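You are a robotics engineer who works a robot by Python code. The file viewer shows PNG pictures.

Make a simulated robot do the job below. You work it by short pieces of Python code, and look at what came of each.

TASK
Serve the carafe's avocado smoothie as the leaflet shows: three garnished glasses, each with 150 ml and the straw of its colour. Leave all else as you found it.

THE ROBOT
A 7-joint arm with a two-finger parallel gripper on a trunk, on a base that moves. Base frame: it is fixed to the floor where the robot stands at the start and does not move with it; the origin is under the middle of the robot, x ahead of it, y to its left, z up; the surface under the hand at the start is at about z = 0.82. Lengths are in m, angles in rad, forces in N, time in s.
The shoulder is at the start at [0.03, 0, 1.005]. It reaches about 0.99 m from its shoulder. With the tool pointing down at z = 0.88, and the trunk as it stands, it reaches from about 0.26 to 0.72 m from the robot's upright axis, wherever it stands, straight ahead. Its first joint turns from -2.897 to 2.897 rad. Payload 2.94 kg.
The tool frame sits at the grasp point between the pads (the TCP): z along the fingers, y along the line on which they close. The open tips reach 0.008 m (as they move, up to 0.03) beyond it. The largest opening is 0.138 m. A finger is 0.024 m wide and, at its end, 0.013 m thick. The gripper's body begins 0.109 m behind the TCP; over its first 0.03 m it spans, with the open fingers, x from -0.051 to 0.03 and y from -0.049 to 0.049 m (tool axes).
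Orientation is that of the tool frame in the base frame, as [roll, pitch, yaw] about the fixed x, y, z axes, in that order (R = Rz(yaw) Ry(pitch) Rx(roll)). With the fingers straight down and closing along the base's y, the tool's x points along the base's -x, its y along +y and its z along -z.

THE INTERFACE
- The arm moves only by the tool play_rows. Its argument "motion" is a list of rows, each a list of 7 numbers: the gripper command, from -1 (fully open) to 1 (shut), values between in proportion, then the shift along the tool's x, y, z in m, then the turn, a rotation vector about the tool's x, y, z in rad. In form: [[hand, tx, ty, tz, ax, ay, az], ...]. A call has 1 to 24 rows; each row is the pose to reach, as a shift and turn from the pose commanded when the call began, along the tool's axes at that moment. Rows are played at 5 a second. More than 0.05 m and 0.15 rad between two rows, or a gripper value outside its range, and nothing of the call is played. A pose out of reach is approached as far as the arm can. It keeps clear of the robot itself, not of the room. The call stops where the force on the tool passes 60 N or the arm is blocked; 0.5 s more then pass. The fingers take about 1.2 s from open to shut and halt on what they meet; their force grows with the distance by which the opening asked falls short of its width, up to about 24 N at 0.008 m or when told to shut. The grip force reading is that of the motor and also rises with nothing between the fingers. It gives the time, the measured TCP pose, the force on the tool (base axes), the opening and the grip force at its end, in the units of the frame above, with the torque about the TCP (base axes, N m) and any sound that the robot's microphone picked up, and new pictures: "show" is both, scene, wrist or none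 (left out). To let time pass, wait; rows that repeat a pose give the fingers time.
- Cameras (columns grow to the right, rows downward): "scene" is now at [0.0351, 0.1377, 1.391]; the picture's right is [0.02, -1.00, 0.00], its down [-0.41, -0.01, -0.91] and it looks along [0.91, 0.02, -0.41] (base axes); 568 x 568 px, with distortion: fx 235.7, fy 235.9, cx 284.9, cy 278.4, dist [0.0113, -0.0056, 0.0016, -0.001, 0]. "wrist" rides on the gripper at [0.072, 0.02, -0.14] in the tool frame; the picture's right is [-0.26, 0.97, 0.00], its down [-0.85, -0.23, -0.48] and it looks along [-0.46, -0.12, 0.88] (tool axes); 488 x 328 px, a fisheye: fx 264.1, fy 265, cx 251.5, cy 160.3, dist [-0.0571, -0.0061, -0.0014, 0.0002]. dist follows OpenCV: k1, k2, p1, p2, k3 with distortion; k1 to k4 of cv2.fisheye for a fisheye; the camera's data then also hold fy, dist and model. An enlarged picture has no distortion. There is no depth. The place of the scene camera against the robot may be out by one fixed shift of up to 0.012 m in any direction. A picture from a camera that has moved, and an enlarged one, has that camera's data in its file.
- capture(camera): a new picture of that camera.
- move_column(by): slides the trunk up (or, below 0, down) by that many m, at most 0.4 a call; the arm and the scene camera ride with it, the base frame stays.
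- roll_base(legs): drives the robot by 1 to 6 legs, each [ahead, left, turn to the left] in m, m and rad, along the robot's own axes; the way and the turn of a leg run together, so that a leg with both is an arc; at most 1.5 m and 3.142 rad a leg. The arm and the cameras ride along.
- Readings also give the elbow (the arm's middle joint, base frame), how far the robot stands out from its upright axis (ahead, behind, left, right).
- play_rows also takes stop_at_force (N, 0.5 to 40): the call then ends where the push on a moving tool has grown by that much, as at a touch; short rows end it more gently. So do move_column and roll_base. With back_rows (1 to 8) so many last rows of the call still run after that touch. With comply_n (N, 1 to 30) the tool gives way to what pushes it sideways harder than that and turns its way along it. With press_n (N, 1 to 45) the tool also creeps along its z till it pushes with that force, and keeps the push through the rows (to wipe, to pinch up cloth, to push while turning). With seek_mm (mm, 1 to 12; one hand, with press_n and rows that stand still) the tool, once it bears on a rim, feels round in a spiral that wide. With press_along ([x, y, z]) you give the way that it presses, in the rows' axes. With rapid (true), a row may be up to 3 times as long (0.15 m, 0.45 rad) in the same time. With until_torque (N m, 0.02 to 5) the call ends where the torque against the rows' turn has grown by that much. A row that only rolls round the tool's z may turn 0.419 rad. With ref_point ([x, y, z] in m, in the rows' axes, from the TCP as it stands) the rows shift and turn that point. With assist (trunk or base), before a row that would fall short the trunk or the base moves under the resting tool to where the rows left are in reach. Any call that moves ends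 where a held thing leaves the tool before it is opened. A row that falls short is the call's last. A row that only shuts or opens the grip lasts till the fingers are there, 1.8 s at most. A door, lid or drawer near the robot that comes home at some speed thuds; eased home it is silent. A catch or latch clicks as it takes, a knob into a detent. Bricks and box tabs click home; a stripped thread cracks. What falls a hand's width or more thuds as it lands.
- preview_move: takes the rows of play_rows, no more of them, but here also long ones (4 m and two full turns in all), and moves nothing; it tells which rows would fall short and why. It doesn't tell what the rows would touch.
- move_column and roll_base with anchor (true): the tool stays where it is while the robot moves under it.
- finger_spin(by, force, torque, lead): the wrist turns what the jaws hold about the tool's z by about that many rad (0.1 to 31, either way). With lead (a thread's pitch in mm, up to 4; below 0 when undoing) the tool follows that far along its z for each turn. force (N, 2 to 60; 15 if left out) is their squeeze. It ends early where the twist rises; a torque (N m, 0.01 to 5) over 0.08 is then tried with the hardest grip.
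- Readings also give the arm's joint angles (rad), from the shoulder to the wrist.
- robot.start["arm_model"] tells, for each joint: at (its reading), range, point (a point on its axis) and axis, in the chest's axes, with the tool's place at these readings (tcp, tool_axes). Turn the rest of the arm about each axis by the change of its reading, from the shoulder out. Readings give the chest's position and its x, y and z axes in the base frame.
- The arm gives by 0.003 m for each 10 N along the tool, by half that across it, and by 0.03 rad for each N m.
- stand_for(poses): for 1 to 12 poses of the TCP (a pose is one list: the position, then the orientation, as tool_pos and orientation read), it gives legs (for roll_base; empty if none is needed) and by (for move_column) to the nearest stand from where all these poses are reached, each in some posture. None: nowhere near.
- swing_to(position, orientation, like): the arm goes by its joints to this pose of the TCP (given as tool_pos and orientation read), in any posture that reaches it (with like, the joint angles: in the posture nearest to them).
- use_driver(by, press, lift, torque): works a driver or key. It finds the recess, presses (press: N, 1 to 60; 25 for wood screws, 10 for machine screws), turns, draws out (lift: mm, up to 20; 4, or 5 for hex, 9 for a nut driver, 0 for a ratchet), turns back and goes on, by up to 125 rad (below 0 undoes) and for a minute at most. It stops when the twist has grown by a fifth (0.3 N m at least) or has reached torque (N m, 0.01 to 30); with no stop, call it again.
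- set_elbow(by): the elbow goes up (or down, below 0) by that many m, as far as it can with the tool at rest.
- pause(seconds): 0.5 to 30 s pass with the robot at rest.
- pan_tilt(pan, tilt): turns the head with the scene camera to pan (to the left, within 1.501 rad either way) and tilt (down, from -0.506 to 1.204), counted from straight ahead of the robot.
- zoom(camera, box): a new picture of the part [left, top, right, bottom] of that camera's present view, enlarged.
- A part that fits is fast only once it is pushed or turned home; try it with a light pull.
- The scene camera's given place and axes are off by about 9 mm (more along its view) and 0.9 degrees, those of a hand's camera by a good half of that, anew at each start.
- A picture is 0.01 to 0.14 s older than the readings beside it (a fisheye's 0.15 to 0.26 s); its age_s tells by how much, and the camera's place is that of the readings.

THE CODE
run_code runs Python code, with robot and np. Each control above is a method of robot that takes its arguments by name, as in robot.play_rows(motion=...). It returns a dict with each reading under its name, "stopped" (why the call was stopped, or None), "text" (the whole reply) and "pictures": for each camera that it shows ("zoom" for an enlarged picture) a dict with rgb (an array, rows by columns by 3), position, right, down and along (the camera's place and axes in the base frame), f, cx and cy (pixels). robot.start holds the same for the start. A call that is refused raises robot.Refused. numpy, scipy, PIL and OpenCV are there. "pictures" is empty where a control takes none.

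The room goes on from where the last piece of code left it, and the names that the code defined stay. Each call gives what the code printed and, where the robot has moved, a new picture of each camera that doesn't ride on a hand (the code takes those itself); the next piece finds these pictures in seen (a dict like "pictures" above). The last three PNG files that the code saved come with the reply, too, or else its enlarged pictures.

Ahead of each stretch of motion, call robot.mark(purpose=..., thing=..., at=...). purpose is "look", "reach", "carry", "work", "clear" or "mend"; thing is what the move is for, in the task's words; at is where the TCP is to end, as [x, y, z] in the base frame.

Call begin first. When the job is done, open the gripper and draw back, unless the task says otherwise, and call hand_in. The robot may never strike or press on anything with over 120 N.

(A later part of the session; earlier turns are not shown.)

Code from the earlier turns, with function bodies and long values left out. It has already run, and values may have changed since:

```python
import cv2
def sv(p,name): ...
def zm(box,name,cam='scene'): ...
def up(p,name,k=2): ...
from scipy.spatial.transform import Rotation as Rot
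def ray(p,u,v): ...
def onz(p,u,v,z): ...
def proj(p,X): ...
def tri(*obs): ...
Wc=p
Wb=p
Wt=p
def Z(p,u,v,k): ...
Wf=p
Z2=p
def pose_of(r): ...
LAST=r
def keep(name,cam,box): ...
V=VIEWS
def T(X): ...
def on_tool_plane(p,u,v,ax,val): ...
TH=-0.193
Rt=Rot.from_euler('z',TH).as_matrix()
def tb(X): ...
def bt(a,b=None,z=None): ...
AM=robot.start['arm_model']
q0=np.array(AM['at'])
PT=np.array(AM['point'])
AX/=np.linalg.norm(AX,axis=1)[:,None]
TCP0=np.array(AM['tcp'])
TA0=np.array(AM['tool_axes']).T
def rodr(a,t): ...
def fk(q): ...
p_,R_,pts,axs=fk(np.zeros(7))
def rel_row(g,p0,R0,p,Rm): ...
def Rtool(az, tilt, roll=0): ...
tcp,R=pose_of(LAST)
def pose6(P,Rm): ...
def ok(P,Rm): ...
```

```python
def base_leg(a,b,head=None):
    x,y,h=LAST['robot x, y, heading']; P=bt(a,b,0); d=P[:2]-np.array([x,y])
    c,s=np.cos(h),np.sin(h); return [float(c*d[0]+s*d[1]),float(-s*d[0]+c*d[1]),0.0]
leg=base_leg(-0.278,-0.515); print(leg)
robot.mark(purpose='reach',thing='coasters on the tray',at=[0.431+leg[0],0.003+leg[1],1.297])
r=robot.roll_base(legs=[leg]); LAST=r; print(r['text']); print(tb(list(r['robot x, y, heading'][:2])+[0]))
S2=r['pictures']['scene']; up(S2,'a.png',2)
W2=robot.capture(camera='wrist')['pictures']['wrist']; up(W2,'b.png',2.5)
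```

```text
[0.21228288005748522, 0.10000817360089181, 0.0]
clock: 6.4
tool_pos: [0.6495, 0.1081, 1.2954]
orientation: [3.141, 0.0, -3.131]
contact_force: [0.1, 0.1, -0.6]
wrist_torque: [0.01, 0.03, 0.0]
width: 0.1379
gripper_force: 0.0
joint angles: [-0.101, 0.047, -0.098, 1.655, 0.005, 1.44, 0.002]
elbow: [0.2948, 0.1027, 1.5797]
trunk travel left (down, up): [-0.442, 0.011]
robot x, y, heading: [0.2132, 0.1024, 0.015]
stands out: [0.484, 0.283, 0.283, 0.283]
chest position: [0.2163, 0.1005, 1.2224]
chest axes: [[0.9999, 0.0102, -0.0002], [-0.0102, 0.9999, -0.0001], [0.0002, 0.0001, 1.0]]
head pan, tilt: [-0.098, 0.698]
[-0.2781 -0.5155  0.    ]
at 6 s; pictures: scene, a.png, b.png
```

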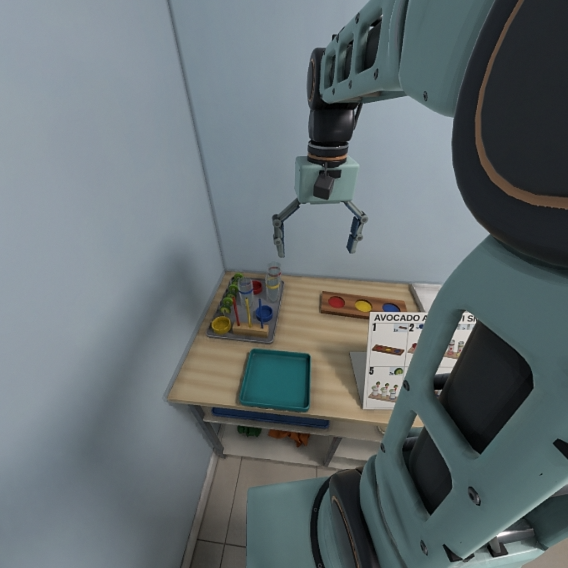

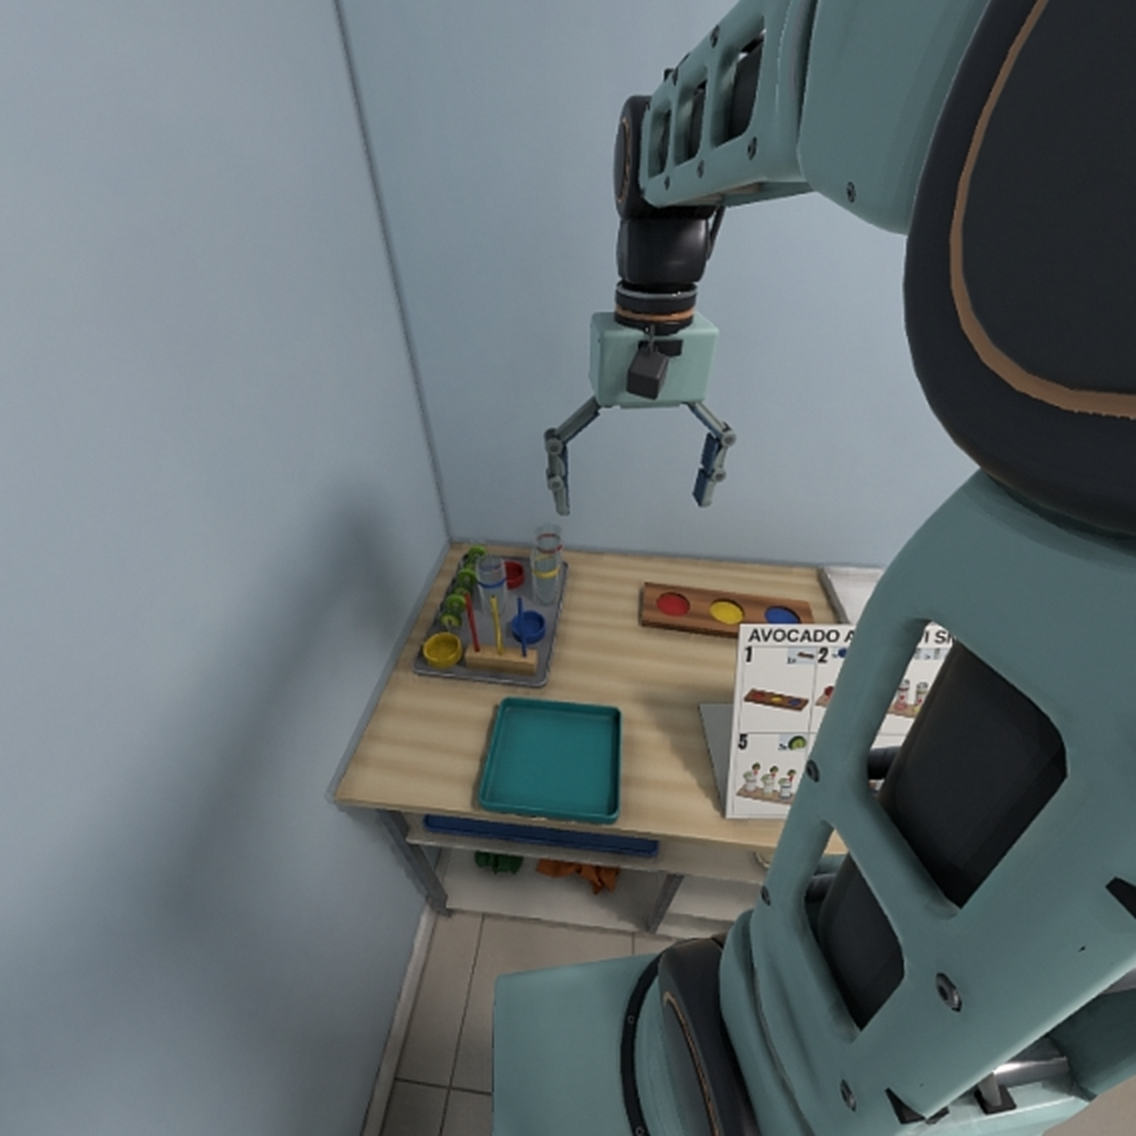

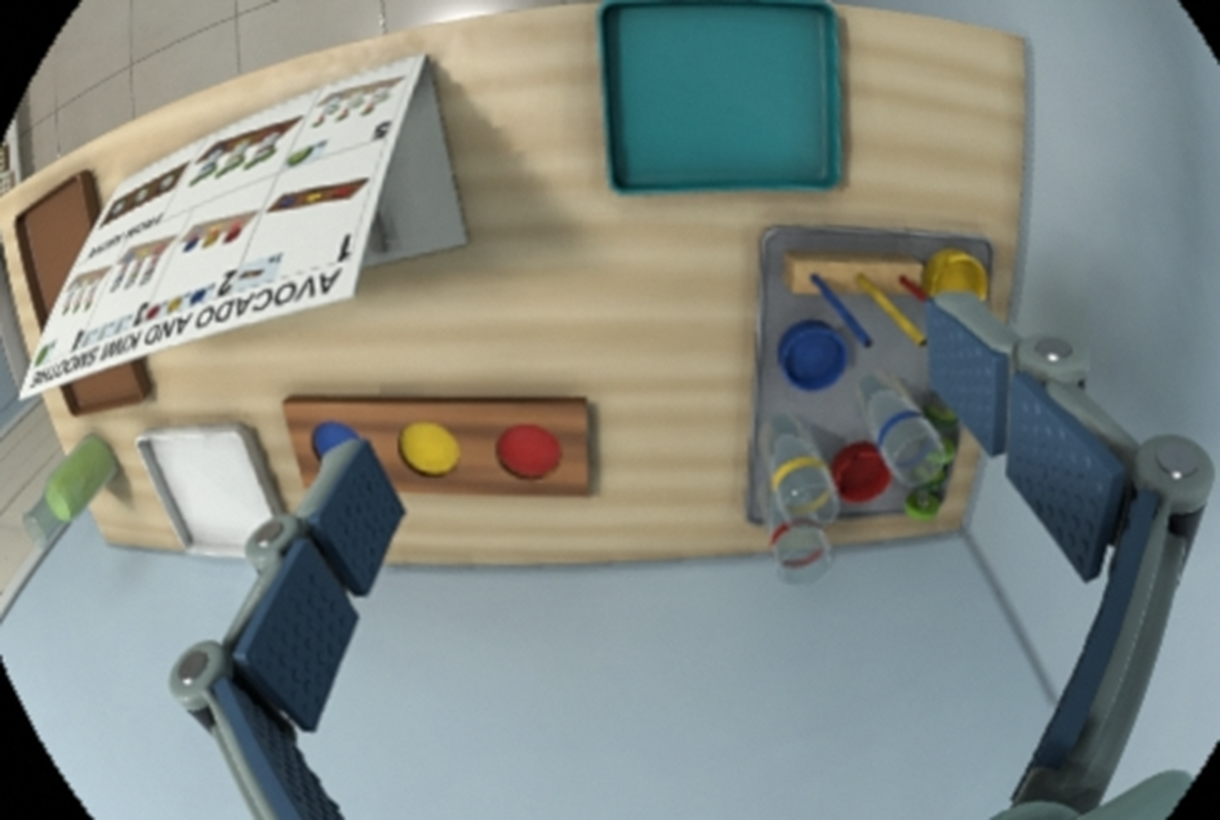

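```python
p=keep('s2_tray','scene',[200,258,290,348]); up(p,'a.png',2)
p=keep('w2_tray','wrist',[292,135,392,235]); up(p,'b.png',2.2)
p=keep('w2_tray1','wrist',[298,80,398,180]); up(p,'c.png',2.2)
keep('s2_board','scene',[315,265,410,360]); keep('w2_board','wrist',[155,135,245,225]); keep('w2_board2','wrist',[105,130,195,220]); keep('w2_car','wrist',[0,160,65,225]); keep('w2_leaf','wrist',[85,15,195,125]); keep('s2_leaf','scene',[340,305,450,415]);
```

```text
at 6 s; pictures: a.png, b.png, c.png
```

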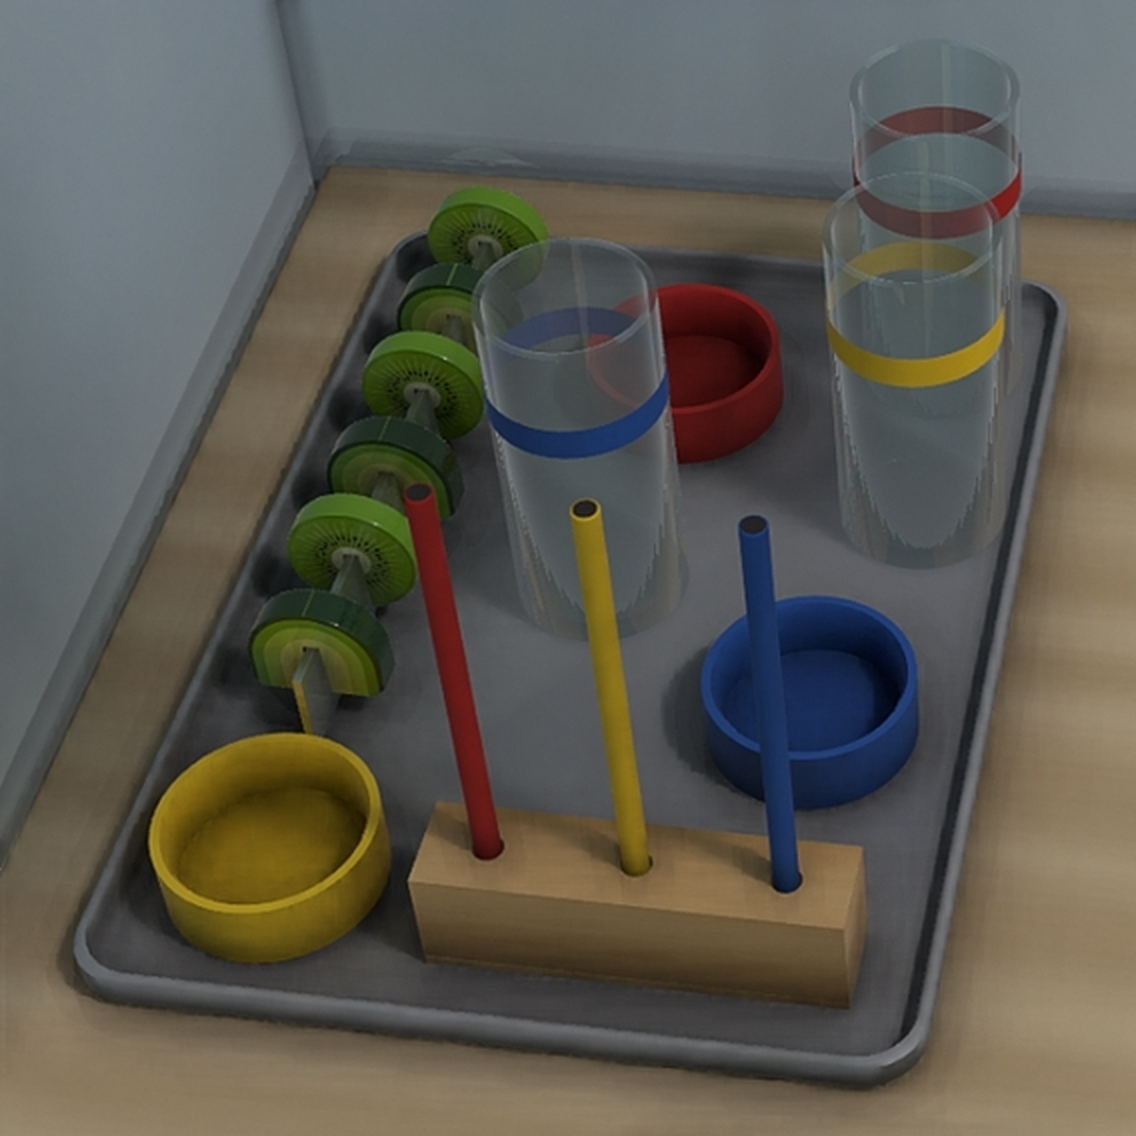

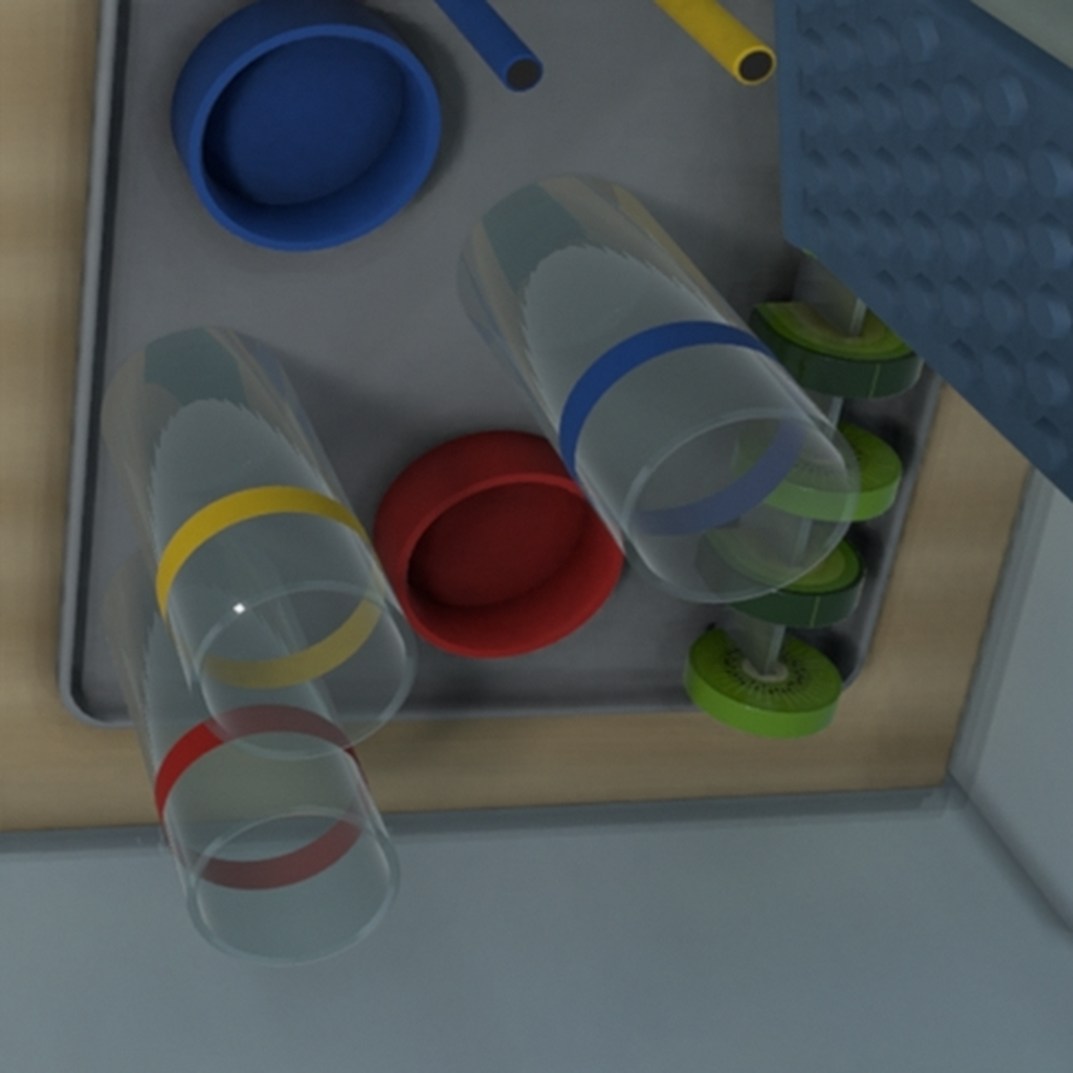

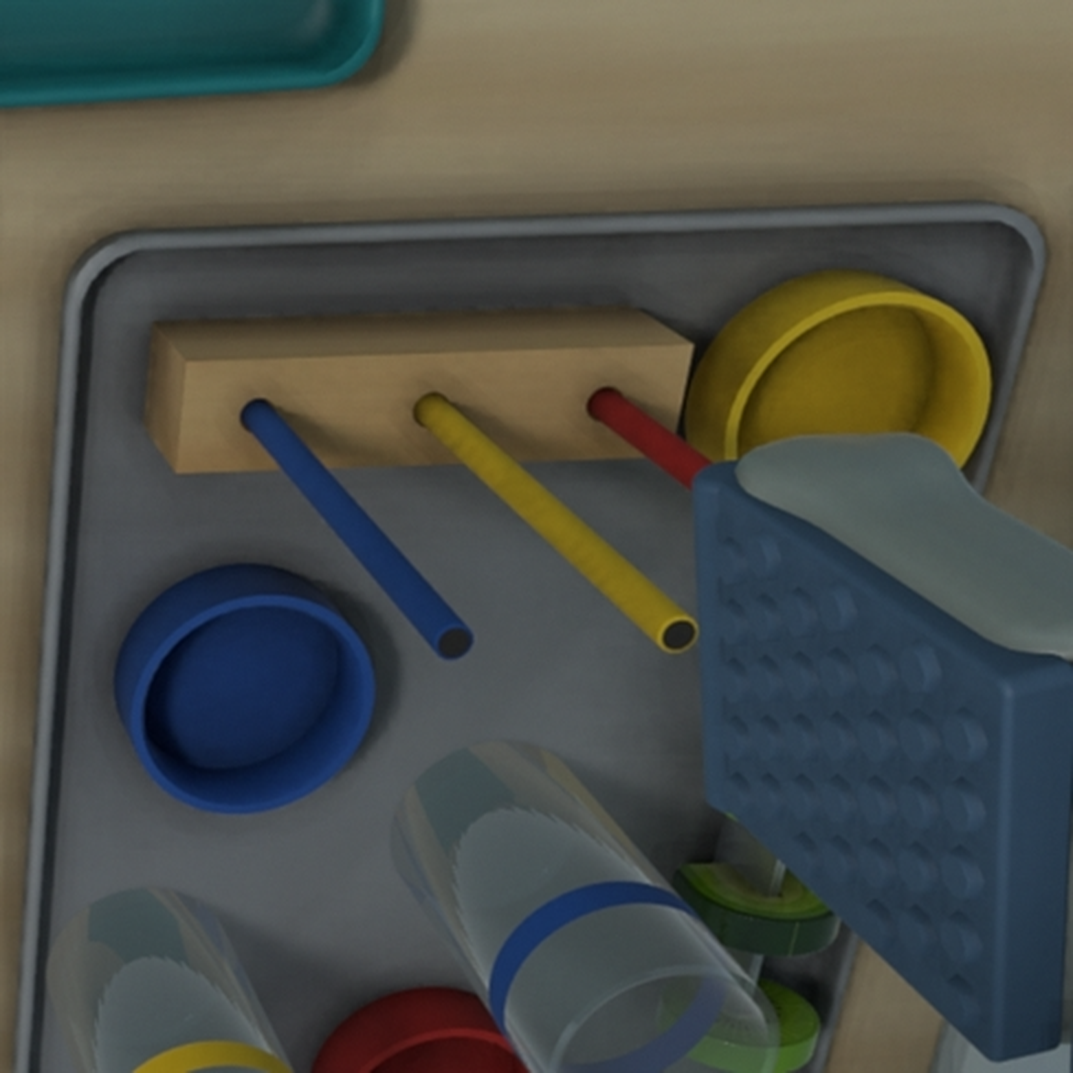

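```python
up(V['w2_board'],'a.png',2); up(V['w2_car'],'b.png',2); up(V['s2_board'],'c.png',1.8)
```

```text
at 6 s; pictures: a.png, b.png, c.png
```

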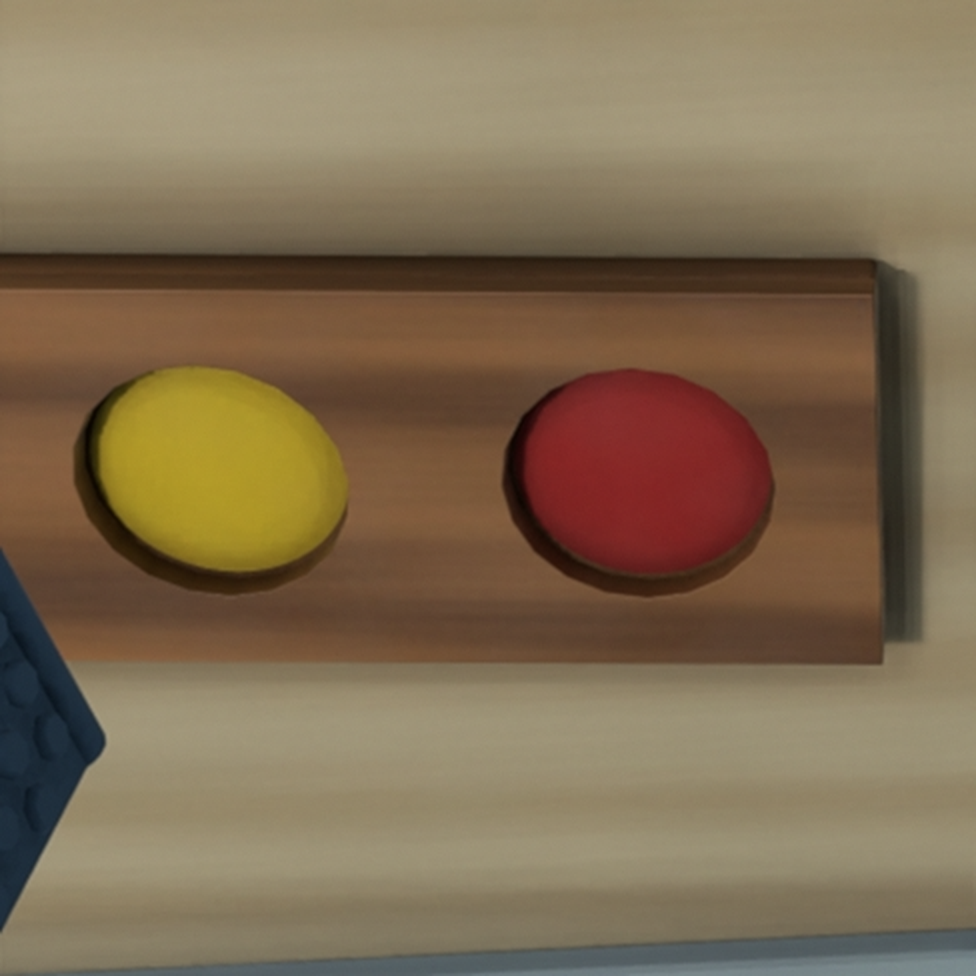

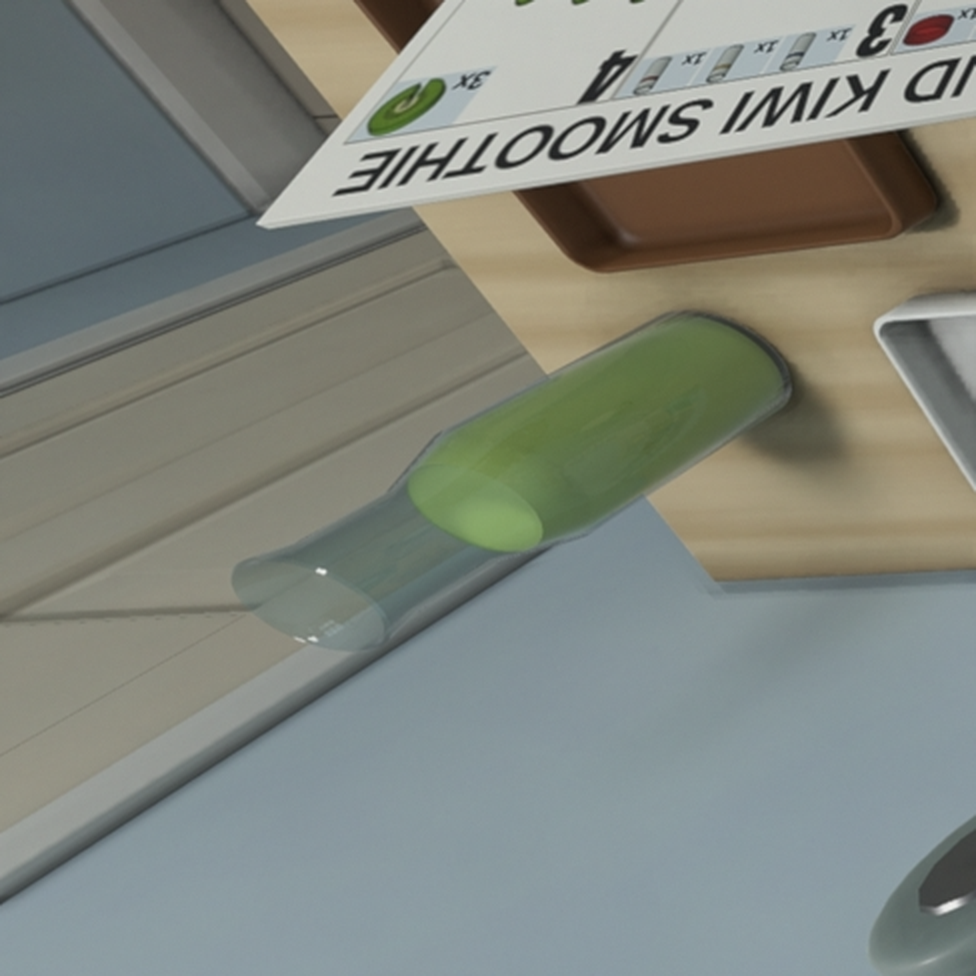

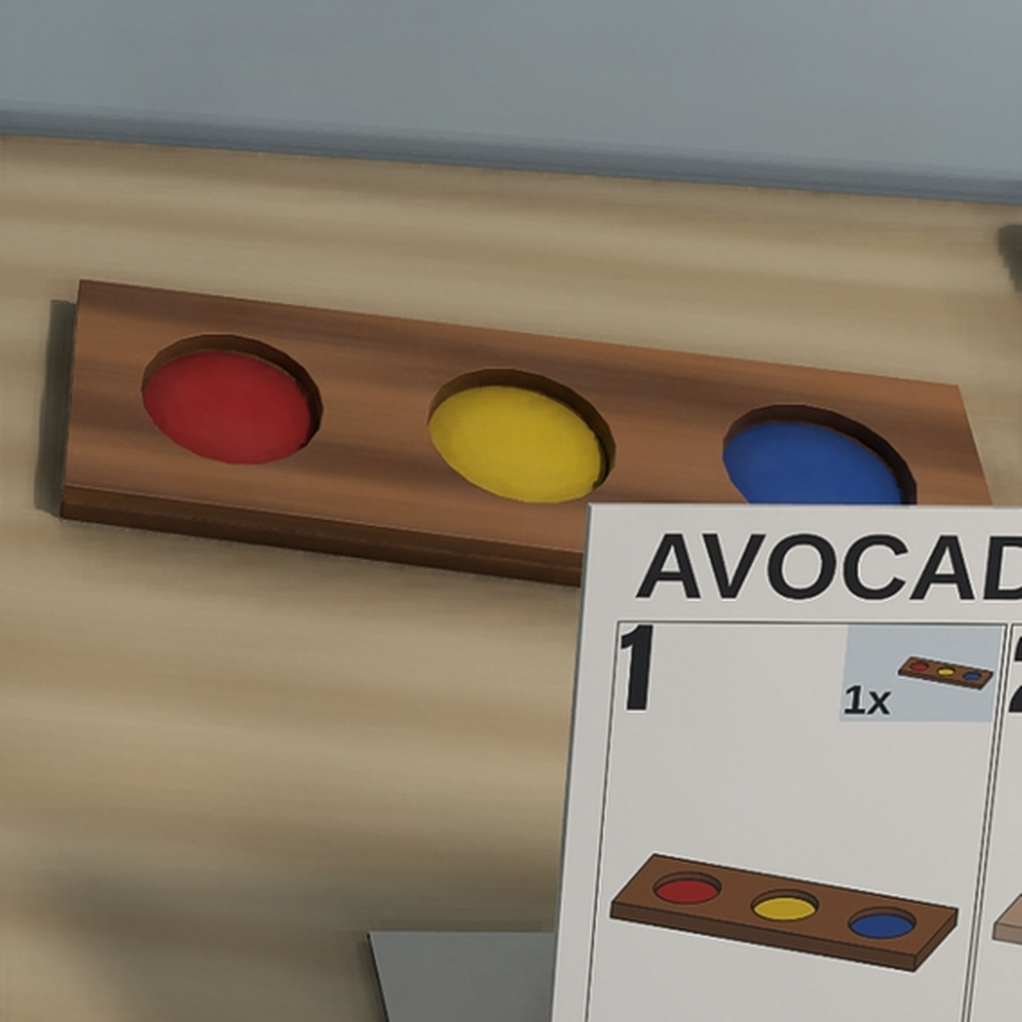

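```python
from scipy.optimize import least_squares
from scipy.sparse import lil_matrix
for nm,pp,cam in [('Wt',Wt,'wrist'),('Wb',Wb,'wrist'),('Wc',Wc,'wrist'),('Wf',Wf,'wrist'),('Z2',Z2,'scene')]:
    d=dict(pp); d['cam']=cam; d['tcp']=V['w1_fR']['tcp']; d['R']=V['w1_fR']['R']; V[nm]=d
OBS=[]  # (point name, view name, u, v, sigma px)
def ob(view,k,sig=0.7,**pts):
    for n,(u,v) in pts.items(): OBS.append((n,view,(u+.5)/k-.5,(v+.5)/k-.5,sig))
ob('s2_tray',2,sR=(419,493),sY=(585,509),sB=(753,524),hBL=(438,803),hBR=(863,848),hFR=(846,927),hFL=(409,879),hFRb=(851,1007),hFLb=(426,960))
ob('w2_tray1',2.2,sB=(454,642),sY=(678,634),hFR=(186,361),hBR=(177,473),hFL=(693,345),hFRb=(154,323),hFLb=(640,310))
ob('w2_tray',2.2,sB=(522,73),sY=(755,65))
ob('s1_tray',1.7,sR=(274,353),sY=(398,361),sB=(524,372),hBL=(313,633),hBR=(640,660),hFR=(621,714),hFL=(289,683),hFRb=(630,785),hFLb=(309,755))
ob('Wt',2,sB=(464,396),sY=(583,393),hFR=(260,165),hBR=(250,219),hFRb=(227,128))
ob('w1_fR',2,hFR=(138,672),hBR=(127,743),hFRb=(98,621))
ob('w2_board',2,bFL=(874,296),bBL=(883,663),bFLb=(877,261))
ob('s2_board',1.8,bBL=(80,280),bFL=(63,484),bFLb=(61,517),bBR=(958,386),lTL=(588,504))
ob('Wb',2,bBL=(853,498),bFL=(864,365),bFLb=(863,349),bBR=(334,500),lTL=(677,379))
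ob('w2_car',2,lTR=(258,222)); ob('Wc',2,lTR=(604,336))
ob('Z2',1.7,2,tFL=(72,233)); ob('w1_bin',2,1.5,tFL=(651,833))
ob('s1_bin',1.7,1.5,tile=(787,220)); ob('w1_bin',2,1,tile=(25,511))
# tool-fixed features
TOBS=[]
def tob(view,k,sig=1.0,**pts):
    for n,(u,v) in pts.items(): TOBS.append((n,view,(u+.5)/k-.5,(v+.5)/k-.5,sig))
tob('w1_fR',2,2,pinP=(697,407)); tob('w1_fL',2,2,pinM=(222,487)); tob('s1_grip',1.8,1,pinP=(147,872),pinM=(848,833))
# leaflet features by rectification
def leaf_plane():
    TL=bt(0.181,-0.5815,1.092); TR=bt(0.1877,-0.98,1.10); BL=np.array([0.4948,-0.0345,0.83])
    ex=(TR-TL); ex/=np.linalg.norm(ex); ey=BL-TL; ey-=ex*(ey@ex); ey/=np.linalg.norm(ey); return TL,ex,ey
def rect(p,Oo,ex,ey,x0,x1,y0,y1,res):
    xs=np.arange(x0,x1,res); ys=np.arange(y0,y1,res); XX,YY=np.meshgrid(xs,ys)
    P=Oo+XX[...,None]*ex+YY[...,None]*ey; D=P-np.array(p['position'])
    zc=D@np.array(p['along']); u=p['f']*(D@np.array(p['right']))/zc+p['cx']; v=p['f']*(D@np.array(p['down']))/zc+p['cy']
    u[zc<0.01]=-1
    return cv2.remap(np.asarray(p['rgb']).astype(np.uint8),u.astype(np.float32),v.astype(np.float32),cv2.INTER_CUBIC),u,v
sift=cv2.SIFT_create()
def leaf_feats(name):
    im,u,v=rect(V[name],*leaf_plane(),-0.04,0.46,-0.04,0.35,0.0005)
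    kp,de=sift.detectAndCompute(cv2.cvtColor(im,cv2.COLOR_RGB2GRAY),None)
    xy=np.array([k.pt for k in kp]); 
    from scipy.ndimage import map_coordinates as mc
    return xy,de,np.stack([mc(u,[xy[:,1],xy[:,0]],order=1),mc(v,[xy[:,1],xy[:,0]],order=1)],1)
REF='s1_leaf'; FR_=leaf_feats(REF); used=set()
def add_leaf(name,nmax=25):
    F=leaf_feats(name); m=cv2.BFMatcher().knnMatch(F[1],FR_[1],k=2)
    g=[a for a,b in m if a.distance<0.75*b.distance and np.linalg.norm(F[0][a.queryIdx]-FR_[0][a.trainIdx])<90]
    if len(g)<8: print(name,'few',len(g)); return
    H,inl=cv2.findHomography(F[0][[a.queryIdx for a in g]],FR_[0][[a.trainIdx for a in g]],cv2.RANSAC,1.0)
    g=[a for a,i in zip(g,inl.ravel()) if i]; print(name,len(g))
    rs=np.random.RandomState(0); g=[g[i] for i in rs.permutation(len(g))[:nmax]]
    for a in g:
        n='L%d'%a.trainIdx; OBS.append((n,name,*F[2][a.queryIdx],0.5))
        if n not in used: used.add(n); OBS.append((n,REF,*FR_[2][a.trainIdx],0.5))
for n in ['w1_leaf','w1_leaf2','w1_leaf3','w2_leaf','s2_leaf','w2_car','s2_board','w1_fL']: add_leaf(n)
```

```text
w1_leaf 200
w1_leaf2 104
w1_leaf3 78
w2_leaf 103
s2_leaf 110
w2_car 84
s2_board 41
w1_fL 85
at 6 s; pictures: none, as the robot has not moved
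```

```python
CAL={'wrist':np.zeros(6),'scene':np.zeros(6)}; STC={}
def station(p): return (p['cam'],)+tuple(np.round(np.r_[p['position'],p['along']],5))
def camR(p):
    M=np.stack([p['right'],p['down'],p['along']],1).astype(float); U,_,Vt=np.linalg.svd(M); return U@Vt
def corr(p,cal=None,st=None):
    cal=CAL[p['cam']] if cal is None else cal
    st=STC.get(station(p),np.zeros(6)) if st is None else st
    Rc=camR(p); q=dict(p)
    Rn=Rc@Rot.from_rotvec(cal[:3]+st[:3]).as_matrix()
    q['position']=np.array(p['position'])+Rc@(cal[3:]+st[3:]); q['right'],q['down'],q['along']=Rn.T
    return q
def run_ba(verbose=True):
    global STC
    names=sorted({o[0] for o in OBS}); cnt={n:set() for n in names}
    for o in OBS: cnt[o[0]].add(station(V[o[1]]))
    names=[n for n in names if len(cnt[n])>=2]; ni={n:i for i,n in enumerate(names)}
    obs=[o for o in OBS if o[0] in ni]
    sts=sorted({station(V[o[1]]) for o in obs+TOBS}); si={s:i for i,s in enumerate(sts)}
    rep={}
    for o in obs+TOBS: rep[station(V[o[1]])]=V[o[1]]
    R0=np.array([camR(rep[s]) for s in sts]); P0=np.array([rep[s]['position'] for s in sts]); isw=np.array([s[0]=='wrist' for s in sts])
    def prep(obs):
        S=np.array([si[station(V[o[1]])] for o in obs]); f=np.array([V[o[1]]['f'] for o in obs])
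        xy=np.array([[(o[2]-V[o[1]]['cx'])/V[o[1]]['f'],(o[3]-V[o[1]]['cy'])/V[o[1]]['f']] for o in obs]); w=f/np.array([o[4] for o in obs]); return S,xy,w
    S,xy,w=prep(obs); I=np.array([ni[o[0]] for o in obs]); tS,txy,tw=prep(TOBS)
    dc=np.c_[xy,np.ones(len(xy))]; dc/=np.linalg.norm(dc,axis=1)[:,None]
    def cams(x):
        c=np.where(isw[:,None],x[None,0:6],x[None,6:12])+x[15:].reshape(-1,6)
        return R0@Rot.from_rotvec(c[:,:3]).as_matrix(),P0+np.einsum('nij,nj->ni',R0,c[:,3:])
    def pts(Rn,Pn):
        d=np.einsum('nij,nj->ni',Rn[S],dc); M=np.eye(3)[None]-d[:,:,None]*d[:,None,:]; ww=w**2
        for it in range(2):
            A=np.zeros((len(names),3,3)); b=np.zeros((len(names),3))
            np.add.at(A,I,M*ww[:,None,None]); np.add.at(b,I,np.einsum('nij,nj->ni',M,Pn[S])*ww[:,None])
            X=np.linalg.solve(A,b[...,None])[...,0]; ww=w**2/np.sum((X[I]-Pn[S])**2,1)
        return X
    def res(x):
        Rn,Pn=cams(x); X=pts(Rn,Pn); c=np.einsum('nji,nj->ni',Rn[S],X[I]-Pn[S]); r=((c[:,:2]/c[:,2:]-xy)*w[:,None]).ravel()
        r=r/np.sqrt(np.sqrt(1+(r/2)**2))
        tp=np.array([V[o[1]]['tcp']+V[o[1]]['R']@(x[12:15]*[1,1 if o[0]=='pinP' else -1,1]) for o in TOBS])
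        c=np.einsum('nji,nj->ni',Rn[tS],tp-Pn[tS]); rt=((c[:,:2]/c[:,2:]-txy)*tw[:,None]).ravel()*0.35
        pr=np.r_[x[0:3]/0.007,x[3:6]/0.004,x[6:9]/0.012,x[9:12]/0.009,(x[12:15]-[0.013,0.082,-0.035])/[0.002,0.003,0.02],(x[15:].reshape(-1,6)/np.array([.0012]*3+[.0007]*3)).ravel()]
        return np.r_[r,rt,pr]
    x0=np.r_[CAL['wrist'],CAL['scene'],0.013,0.082,-0.04,np.concatenate([STC.get(s,np.zeros(6)) for s in sts])]
    sol=least_squares(res,x0,x_scale=0.001,method='lm'); x=sol.x
    CAL['wrist'],CAL['scene']=x[:6].copy(),x[6:12].copy(); STC={s:x[15+6*i:21+6*i].copy() for s,i in si.items()}
    C=np.linalg.inv(sol.jac.T@sol.jac); sd=np.sqrt(np.diag(C)); r=sol.fun
    if verbose:
        print('rms',np.sqrt(np.mean(r[:2*len(obs)]**2)),'tool res',r[2*len(obs):2*len(obs)+2*len(TOBS)].round(1))
        print('wrist',x[:6],sd[:6]); print('scene',x[6:12],sd[6:12]); print('pin',x[12:15],sd[12:15])
        for s in sts: print(s[0],np.round(s[1:4],3),STC[s])
    X=pts(*cams(x)); return {n:X[i] for n,i in ni.items()}
PTS=run_ba()
for n,X in PTS.items():
    if n[0]!='L': print(n,tb(X))
```

```text
rms 0.26594546789528667 tool res [ 0.1  0.6 -0.5 -0.4  0.2 -0.3 -0.4  0.8]
wrist [-0.0003  0.      0.0023 -0.0041 -0.001   0.0021] [0.0041 0.004  0.0029 0.001  0.0024 0.0033]
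scene [-0.0128  0.0071 -0.002   0.0112 -0.0071 -0.0076] [0.0038 0.0039 0.0035 0.0019 0.0034 0.003 ]
pin [ 0.0127  0.0832 -0.0419] [0.0018 0.0009 0.0038]
scene [0.024 0.125 1.577] [ 0.0001  0.0004 -0.0005  0.0003  0.0001 -0.    ]
scene [0.239 0.226 1.577] [-0.0003 -0.0003  0.0005 -0.0002 -0.0001 -0.    ]
wrist [0.358 0.022 1.437] [-0.0001  0.0002  0.      0.0004 -0.0002  0.0001]
wrist [0.575 0.128 1.437] [ 0.0001 -0.0002  0.     -0.0005  0.0002 -0.0001]
bBL [ 0.5058 -0.4952  0.8514]
bBR [ 0.4919 -0.851   0.8413]
bFL [ 0.3921 -0.4871  0.8497]
bFLb [ 0.3903 -0.4872  0.8338]
hBL [ 0.2738 -0.1563  0.8766]
hBR [ 0.2731 -0.2857  0.8742]
hFL [ 0.2473 -0.1548  0.8742]
hFLb [ 0.2487 -0.1533  0.8336]
hFR [ 0.2431 -0.2854  0.8742]
hFRb [ 0.2439 -0.2847  0.8348]
lTL [ 0.1777 -0.5916  1.095 ]
lTR [ 0.214  -1.0095  1.0982]
sB [ 0.2593 -0.2648  1.0231]
sR [ 0.2633 -0.1739  1.0214]
sY [ 0.2602 -0.2199  1.0235]
tFL [-0.0031 -0.0129  0.8285]
tile [-0.2694 -0.1414  0.0032]
at 6 s; pictures: none, as the robot has not moved
```

```python
def C(n): return corr(V[n])
def fitcirc(obs,x0,fix={},normal=None):
    # obs: list of (view,k,[(u,v)...]); horizontal circle in the table frame: a,b,z,r
    rays=[]
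    for n,k,pl in obs:
        p=C(n)
        for u,v in pl:
            o,d=ray(*Z(p,u,v,k)); rays.append((tb(o),Rt.T@d))
    Oo=np.array([r[0] for r in rays]); D=np.array([r[1] for r in rays])
    free=[i for i in range(4) if i not in fix]
    def full(y):
        x=np.zeros(4); x[free]=y
        for i,v in fix.items(): x[i]=v
        return x
    def f(y):
        x=full(y); P=Oo+D*((x[2]-Oo[:,2])/D[:,2])[:,None]; return np.hypot(P[:,0]-x[0],P[:,1]-x[1])-x[3]
    s=least_squares(f,np.array(x0)[free]); return full(s.x),round(float(np.sqrt(np.mean(s.fun**2))),5)
print('cB',fitcirc([('s2_tray',2,[(702,682),(820,597),(917,677),(820,761),(730,738),(890,735),(885,617)]),('w2_tray',2.2,[(330,24),(440,125),(300,249),(188,150),(230,65),(400,205)])],[0.35,-0.26,0.86,0.033]))
print('cY',fitcirc([('s2_tray',2,[(150,845),(290,733),(381,800),(245,912),(200,760),(340,880)]),('w2_tray1',2.2,[(880,291),(990,385),(725,440),(775,335)]),('s1_tray',1.7,[(95,672),(205,595),(278,640),(170,709)])],[0.27,-0.09,0.86,0.033]))
print('cR',fitcirc([('s2_tray',2,[(695,284),(780,345),(690,414),(745,397)]),('w2_tray',2.2,[(520,473),(393,575),(490,656),(612,590),(440,497)])],[0.5,-0.19,0.86,0.033]))
print('gB',fitcirc([('s2_tray',2,[(473,300),(570,239),(658,290),(565,354),(510,255),(630,335)]),('w2_tray',2.2,[(620,520),(770,410),(859,485),(715,603),(680,425),(820,565)])],[0.42,-0.17,0.96,0.028]))
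print('gY',fitcirc([('s2_tray',2,[(823,232),(920,174),(1001,232),(905,287)]),('w2_tray',2.2,[(195,675),(320,580),(417,660),(295,758)])],[0.47,-0.27,0.96,0.028]))
print('gR',fitcirc([('s2_tray',2,[(849,92),(937,39),(1019,92)]),('w2_tray',2.2,[(187,895),(310,806),(399,878),(285,963)])],[0.55,-0.27,0.96,0.028]))
print('rR',fitcirc([('s2_board',1.8,[(141,390),(225,334),(323,408),(243,464)]),('w2_board',2,[(503,478),(631,368),(775,487),(647,596)])],[0.45,-0.56,0.85,0.035]))
print('rY',fitcirc([('s2_board',1.8,[(428,425),(505,369),(616,452),(540,502)]),('w2_board',2,[(73,465),(195,366),(348,490),(232,594)])],[0.45,-0.68,0.85,0.035]))
def tric(*obs): 
    X,e=tri(*[Z(C(n),u,v,k) for n,k,u,v in obs]); return tb(X),e
print('k3',tric(('s2_tray',2,484,243),('w2_tray',2.2,764,677)))
print('a2 slot',tric(('s2_tray',2,388,474),('w2_tray',2.2,855,337)))
print('corner',tric(('s2_tray',2,328,168),('w2_tray',2.2,946,784)))
for n,(u,v) in dict(a1=(311,647),k1=(349,554),a2=(388,474),k2=(422,389),a3=(456,313),k3=(484,242),rail=(295,682)).items(): print(n,tb(onz(*Z(C('s2_tray'),u,v,2),0.872)))
for n,(u,v) in dict(FR=(900,1055),FL=(82,950),BR=(1062,298),BL=(405,243)).items(): print('tray',n,tb(onz(*Z(C('s2_tray'),u,v,2),0.84)))
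```

```text
cB (array([ 0.3505, -0.2561,  0.8583,  0.0346]), 0.00042)
cY (array([ 0.2737, -0.1017,  0.8617,  0.0344]), 0.00072)
cR (array([ 0.4971, -0.1865,  0.8619,  0.0345]), 0.00065)
gB (array([ 0.4054, -0.1753,  0.9665,  0.0287]), 0.00101)
gY (array([ 0.4501, -0.2781,  0.9656,  0.0285]), 0.0002)
gR (array([ 0.5247, -0.2754,  0.965 ,  0.0288]), 0.00052)
rR (array([ 0.4425, -0.5536,  0.8535,  0.0357]), 7e-05)
rY (array([ 0.4345, -0.6656,  0.8536,  0.0356]), 0.00023)
k3 (array([ 0.5474, -0.0996,  0.8602]), [0.0008, 0.0008])
a2 slot (array([ 0.4193, -0.0987,  0.8661]), [0.0003, 0.0003])
corner (array([ 0.6259, -0.0105,  0.8259]), [0.0001, 0.0001])
a1 [ 0.3347 -0.0984  0.872 ]
k1 [ 0.3757 -0.0989  0.872 ]
a2 [ 0.4134 -0.1014  0.872 ]
k2 [ 0.4556 -0.1018  0.872 ]
a3 [ 0.4958 -0.1034  0.872 ]
k3 [ 0.5353 -0.1036  0.872 ]
rail [ 0.3199 -0.0977  0.872 ]
tray FR [ 0.2253 -0.3027  0.84  ]
tray FL [ 0.2362 -0.0519  0.84  ]
tray BR [ 0.5631 -0.3154  0.84  ]
tray BL [ 0.5678 -0.0602  0.84  ]
at 6 s; pictures: none, as the robot has not moved
```

```python
g=C('s1_grip')
for n,(u,v),x in [('pin+',(147,872),.013),('pin-',(848,833),.013),('knuck+',(143,716),.013),('knuck-',(889,678),.013),('knuck+ out',(104,716),.013),('pin+ out',(116,872),.013),('tip+',(207,999),.012),('tip+ out',(155,985),.01),('tip-',(766,964),.012),('link+ top out',(322,490),.01),('link+ in',(336,570),.01),('body+',(330,532),.03),('body-',(790,515),.03),('palm',(430,548),.015),('palm',(678,538),.015),('bodytop+',(338,245),.03),('bodytop-',(845,212),.03),('cam',(452,470),.075),('cam',(580,512),.085),('cam',(634,335),.075),('fl+',(400,165),0),('fl-',(738,165),0)]:
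    print(n,on_tool_plane(*Z(g,u,v,1.8),0,x))
p=keep('s2_wrist','scene',[280,0,460,180]); up(p,'a.png',1.8)
```

```text
pin+ [ 0.013   0.0834 -0.0418]
pin- [ 0.013  -0.0833 -0.0432]
knuck+ [ 0.013   0.0838 -0.0815]
knuck- [ 0.013  -0.084  -0.0831]
knuck+ out [ 0.013   0.0923 -0.0819]
pin+ out [ 0.013   0.0906 -0.0422]
tip+ [ 0.012   0.0692 -0.0042]
tip+ out [ 0.01    0.0817 -0.0078]
tip- [ 0.012  -0.0708 -0.0058]
link+ top out [ 0.01    0.046  -0.1292]
link+ in [ 0.01    0.0423 -0.1119]
body+ [ 0.03    0.0473 -0.1288]
body- [ 0.03   -0.0464 -0.129 ]
palm [ 0.015   0.0236 -0.1182]
palm [ 0.015  -0.0292 -0.1184]
bodytop+ [ 0.03    0.0483 -0.1823]
bodytop- [ 0.03   -0.0453 -0.186 ]
cam [ 0.075   0.034  -0.1582]
cam [ 0.085   0.0135 -0.1542]
cam [ 0.075   0.0053 -0.18  ]
fl+ [ 0.      0.0321 -0.1878]
fl- [ 0.     -0.0343 -0.1867]
at 6 s; pictures: a.png
```

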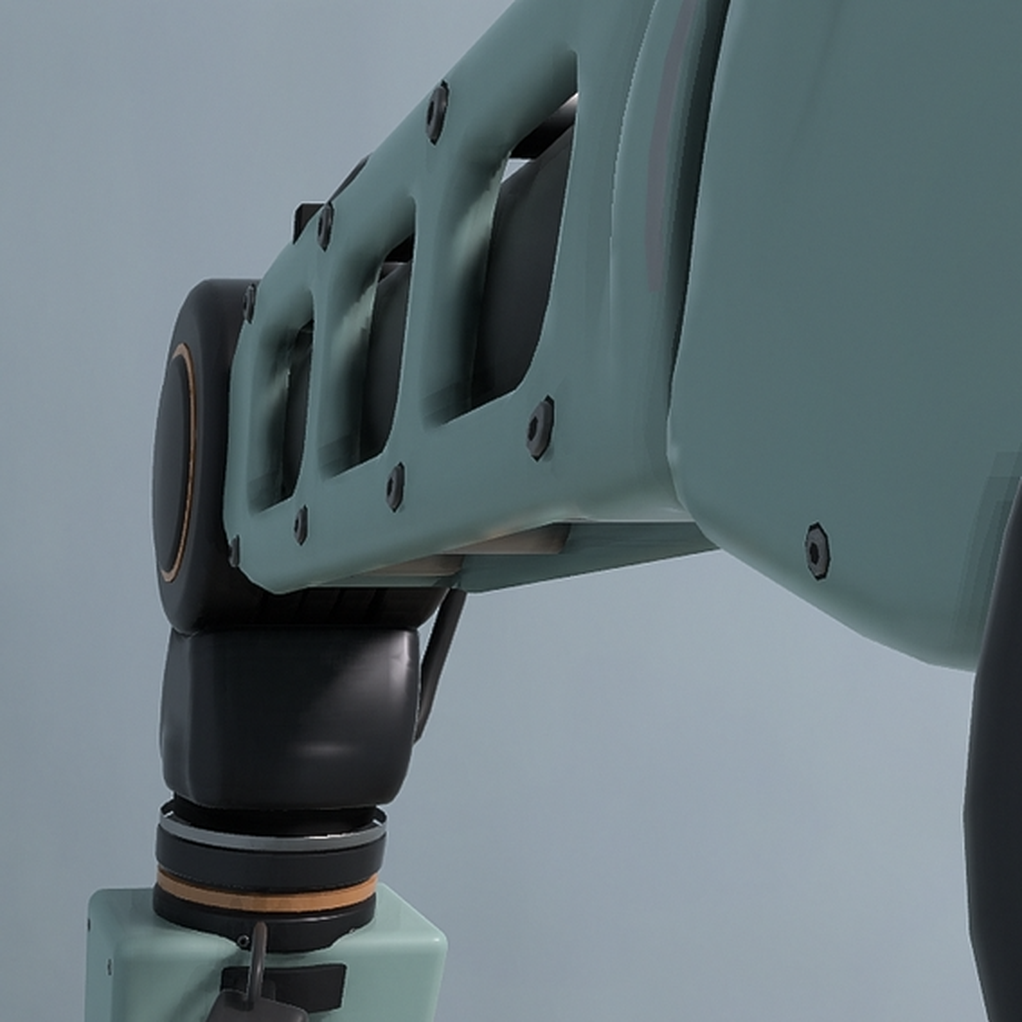

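```python
import inspect
PINZ=[-0.032,0.0015]
def run_ba(verbose=True):
    global STC
    names=sorted({o[0] for o in OBS}); cnt={n:set() for n in names}
    for o in OBS: cnt[o[0]].add(station(V[o[1]]))
    names=[n for n in names if len(cnt[n])>=2]; ni={n:i for i,n in enumerate(names)}
    obs=[o for o in OBS if o[0] in ni]
    sts=sorted({station(V[o[1]]) for o in obs+TOBS}); si={s:i for i,s in enumerate(sts)}
    rep={}
    for o in obs+TOBS: rep[station(V[o[1]])]=V[o[1]]
    R0=np.array([camR(rep[s]) for s in sts]); P0=np.array([rep[s]['position'] for s in sts]); isw=np.array([s[0]=='wrist' for s in sts])
    def prep(obs):
        S=np.array([si[station(V[o[1]])] for o in obs]); f=np.array([V[o[1]]['f'] for o in obs])
        xy=np.array([[(o[2]-V[o[1]]['cx'])/V[o[1]]['f'],(o[3]-V[o[1]]['cy'])/V[o[1]]['f']] for o in obs]); w=f/np.array([o[4] for o in obs]); return S,xy,w
    S,xy,w=prep(obs); I=np.array([ni[o[0]] for o in obs]); tS,txy,tw=prep(TOBS)
    dc=np.c_[xy,np.ones(len(xy))]; dc/=np.linalg.norm(dc,axis=1)[:,None]
    def cams(x):
        c=np.where(isw[:,None],x[None,0:6],x[None,6:12])+x[15:].reshape(-1,6)
        return R0@Rot.from_rotvec(c[:,:3]).as_matrix(),P0+np.einsum('nij,nj->ni',R0,c[:,3:])
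    def pts(Rn,Pn):
        d=np.einsum('nij,nj->ni',Rn[S],dc); M=np.eye(3)[None]-d[:,:,None]*d[:,None,:]; ww=w**2
        for it in range(2):
            A=np.zeros((len(names),3,3)); b=np.zeros((len(names),3))
            np.add.at(A,I,M*ww[:,None,None]); np.add.at(b,I,np.einsum('nij,nj->ni',M,Pn[S])*ww[:,None])
            X=np.linalg.solve(A,b[...,None])[...,0]; ww=w**2/np.sum((X[I]-Pn[S])**2,1)
        return X
    def res(x):
        Rn,Pn=cams(x); X=pts(Rn,Pn); c=np.einsum('nji,nj->ni',Rn[S],X[I]-Pn[S]); r=((c[:,:2]/c[:,2:]-xy)*w[:,None]).ravel()
        r=r/np.sqrt(np.sqrt(1+(r/2)**2))
        tp=np.array([V[o[1]]['tcp']+V[o[1]]['R']@(x[12:15]*[1,1 if o[0]=='pinP' else -1,1]) for o in TOBS])
        c=np.einsum('nji,nj->ni',Rn[tS],tp-Pn[tS]); rt=((c[:,:2]/c[:,2:]-txy)*tw[:,None]).ravel()*0.35
        pr=np.r_[x[0:3]/0.007,x[3:6]/[0.004,0.004,0.01],x[6:9]/0.012,x[9:12]/0.009,(x[12:15]-[0.013,0.083,PINZ[0]])/[0.002,0.003,PINZ[1]],(x[15:].reshape(-1,6)/np.array([.0012]*3+[.0007]*3)).ravel()]
        return np.r_[r,rt,pr]
    x0=np.r_[CAL['wrist'],CAL['scene'],0.013,0.082,-0.034,np.concatenate([STC.get(s,np.zeros(6)) for s in sts])]
    sol=least_squares(res,x0,x_scale=0.001,method='lm'); x=sol.x
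    CAL['wrist'],CAL['scene']=x[:6].copy(),x[6:12].copy(); STC={s:x[15+6*i:21+6*i].copy() for s,i in si.items()}
    Cv=np.linalg.inv(sol.jac.T@sol.jac); sd=np.sqrt(np.diag(Cv)); r=sol.fun
    if verbose:
        print('rms',np.sqrt(np.mean(r[:2*len(obs)]**2)),'tool res',r[2*len(obs):2*len(obs)+2*len(TOBS)].round(1))
        print('wrist',x[:6],sd[:6]); print('scene',x[6:12],sd[6:12]); print('pin',x[12:15],sd[12:15])
        for s in sts: print(s[0],np.round(s[1:4],3),STC[s])
        rr=np.abs(r[:2*len(obs)].reshape(-1,2)).max(1); print('worst',[(obs[i][0],obs[i][1],round(rr[i],1)) for i in np.argsort(-rr)[:5]])
    X=pts(*cams(x)); return {n:X[i] for n,i in ni.items()}
PTS=run_ba()
CIRC={'cB':[('s2_tray',2,[(702,682),(820,597),(917,677),(820,761),(730,738),(890,735),(885,617)]),('w2_tray',2.2,[(330,24),(440,125),(300,249),(188,150),(230,65),(400,205)])],
'cY':[('s2_tray',2,[(150,845),(290,733),(381,800),(245,912),(200,760),(340,880)]),('w2_tray1',2.2,[(880,291),(990,385),(725,440),(775,335)]),('s1_tray',1.7,[(95,672),(205,595),(278,640),(170,709)])],
'cR':[('s2_tray',2,[(695,284),(780,345),(690,414),(745,397)]),('w2_tray',2.2,[(520,473),(393,575),(490,656),(612,590),(440,497)])],
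'gB':[('s2_tray',2,[(473,300),(570,239),(658,290),(565,354),(510,255),(630,335)]),('w2_tray',2.2,[(620,520),(770,410),(859,485),(715,603),(680,425),(820,565)])],
'gY':[('s2_tray',2,[(823,232),(920,174),(1001,232),(905,287)]),('w2_tray',2.2,[(195,675),(320,580),(417,660),(295,758)])],
'gR':[('s2_tray',2,[(849,92),(937,39),(1019,92)]),('w2_tray',2.2,[(187,895),(310,806),(399,878),(285,963)])],
'rR':[('s2_board',1.8,[(141,390),(225,334),(323,408),(243,464)]),('w2_board',2,[(503,478),(631,368),(775,487),(647,596)])],
'rY':[('s2_board',1.8,[(428,425),(505,369),(616,452),(540,502)]),('w2_board',2,[(73,465),(195,366),(348,490),(232,594)])]}
M={'cB':[.35,-.256,.86,.034],'cY':[.274,-.1,.86,.034],'cR':[.497,-.187,.86,.034],'gB':[.405,-.175,.96,.028],'gY':[.45,-.278,.96,.028],'gR':[.525,-.275,.96,.028],'rR':[.44,-.55,.85,.035],'rY':[.43,-.665,.85,.035]}
def refit():
    for n,o in CIRC.items():
        M[n],e=fitcirc(o,M[n]); print(n,M[n],e)
    for n,X in PTS.items():
        if n[0]!='L': print(n,tb(X),end='; ')
refit()
```

```text
rms 0.26591298529596713 tool res [ 0.   0.5 -0.5 -0.4  0.1 -0.1 -0.4  0.8]
wrist [ 0.0006  0.0007  0.0026 -0.004  -0.0047  0.0106] [0.0041 0.004  0.0029 0.001  0.0018 0.0021]
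scene [-0.0136  0.0065 -0.0014  0.0113 -0.0008 -0.0014] [0.0038 0.0039 0.0035 0.0019 0.0024 0.0025]
pin [ 0.0119  0.0834 -0.0325] [0.0018 0.0009 0.0015]
scene [0.024 0.125 1.577] [ 0.0001  0.0004 -0.0005  0.0003  0.0001 -0.0001]
scene [0.239 0.226 1.577] [-0.0003 -0.0003  0.0005 -0.0002 -0.0001  0.0001]
wrist [0.358 0.022 1.437] [-0.      0.0002  0.      0.0003 -0.0003  0.0001]
wrist [0.575 0.128 1.437] [ 0.0001 -0.0002  0.0001 -0.0005  0.0002 -0.    ]
worst [('hFLb', 'w2_tray1', np.float64(2.4)), ('hFLb', 's1_tray', np.float64(1.5)), ('hFLb', 's2_tray', np.float64(1.4)), ('hFR', 's2_tray', np.float64(1.3)), ('hFR', 'Wt', np.float64(1.1))]
cB [ 0.351  -0.2554  0.8486  0.0346] 0.00042
cY [ 0.2742 -0.101   0.8522  0.0344] 0.00073
cR [ 0.4977 -0.1857  0.8521  0.0346] 0.00065
gB [ 0.406  -0.1746  0.9569  0.0287] 0.00102
gY [ 0.4508 -0.2775  0.9558  0.0285] 0.00021
gR [ 0.5254 -0.2748  0.9551  0.0288] 0.00052
rR [ 0.443  -0.5531  0.8434  0.0357] 8e-05
rY [ 0.4351 -0.6651  0.8435  0.0356] 0.00024
bBL [ 0.5064 -0.4947  0.8413]; bBR [ 0.4925 -0.8507  0.831 ]; bFL [ 0.3926 -0.4865  0.8397]; bFLb [ 0.3908 -0.4866  0.8239]; hBL [ 0.2743 -0.1556  0.867 ]; hBR [ 0.2736 -0.2851  0.8645]; hFL [ 0.2477 -0.1541  0.8646]; hFLb [ 0.2491 -0.1525  0.8241]; hFR [ 0.2436 -0.2847  0.8645]; hFRb [ 0.2443 -0.2841  0.8251]; lTL [ 0.1783 -0.5913  1.0853]; lTR [ 0.2146 -1.0094  1.0882]; sB [ 0.2599 -0.2643  1.0135]; sR [ 0.2639 -0.1733  1.0119]; sY [ 0.2608 -0.2193  1.014 ]; tFL [-0.0028 -0.0121  0.8193]; tile [-0.27   -0.14   -0.0064];
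at 6 s; pictures: none, as the robot has not moved
```

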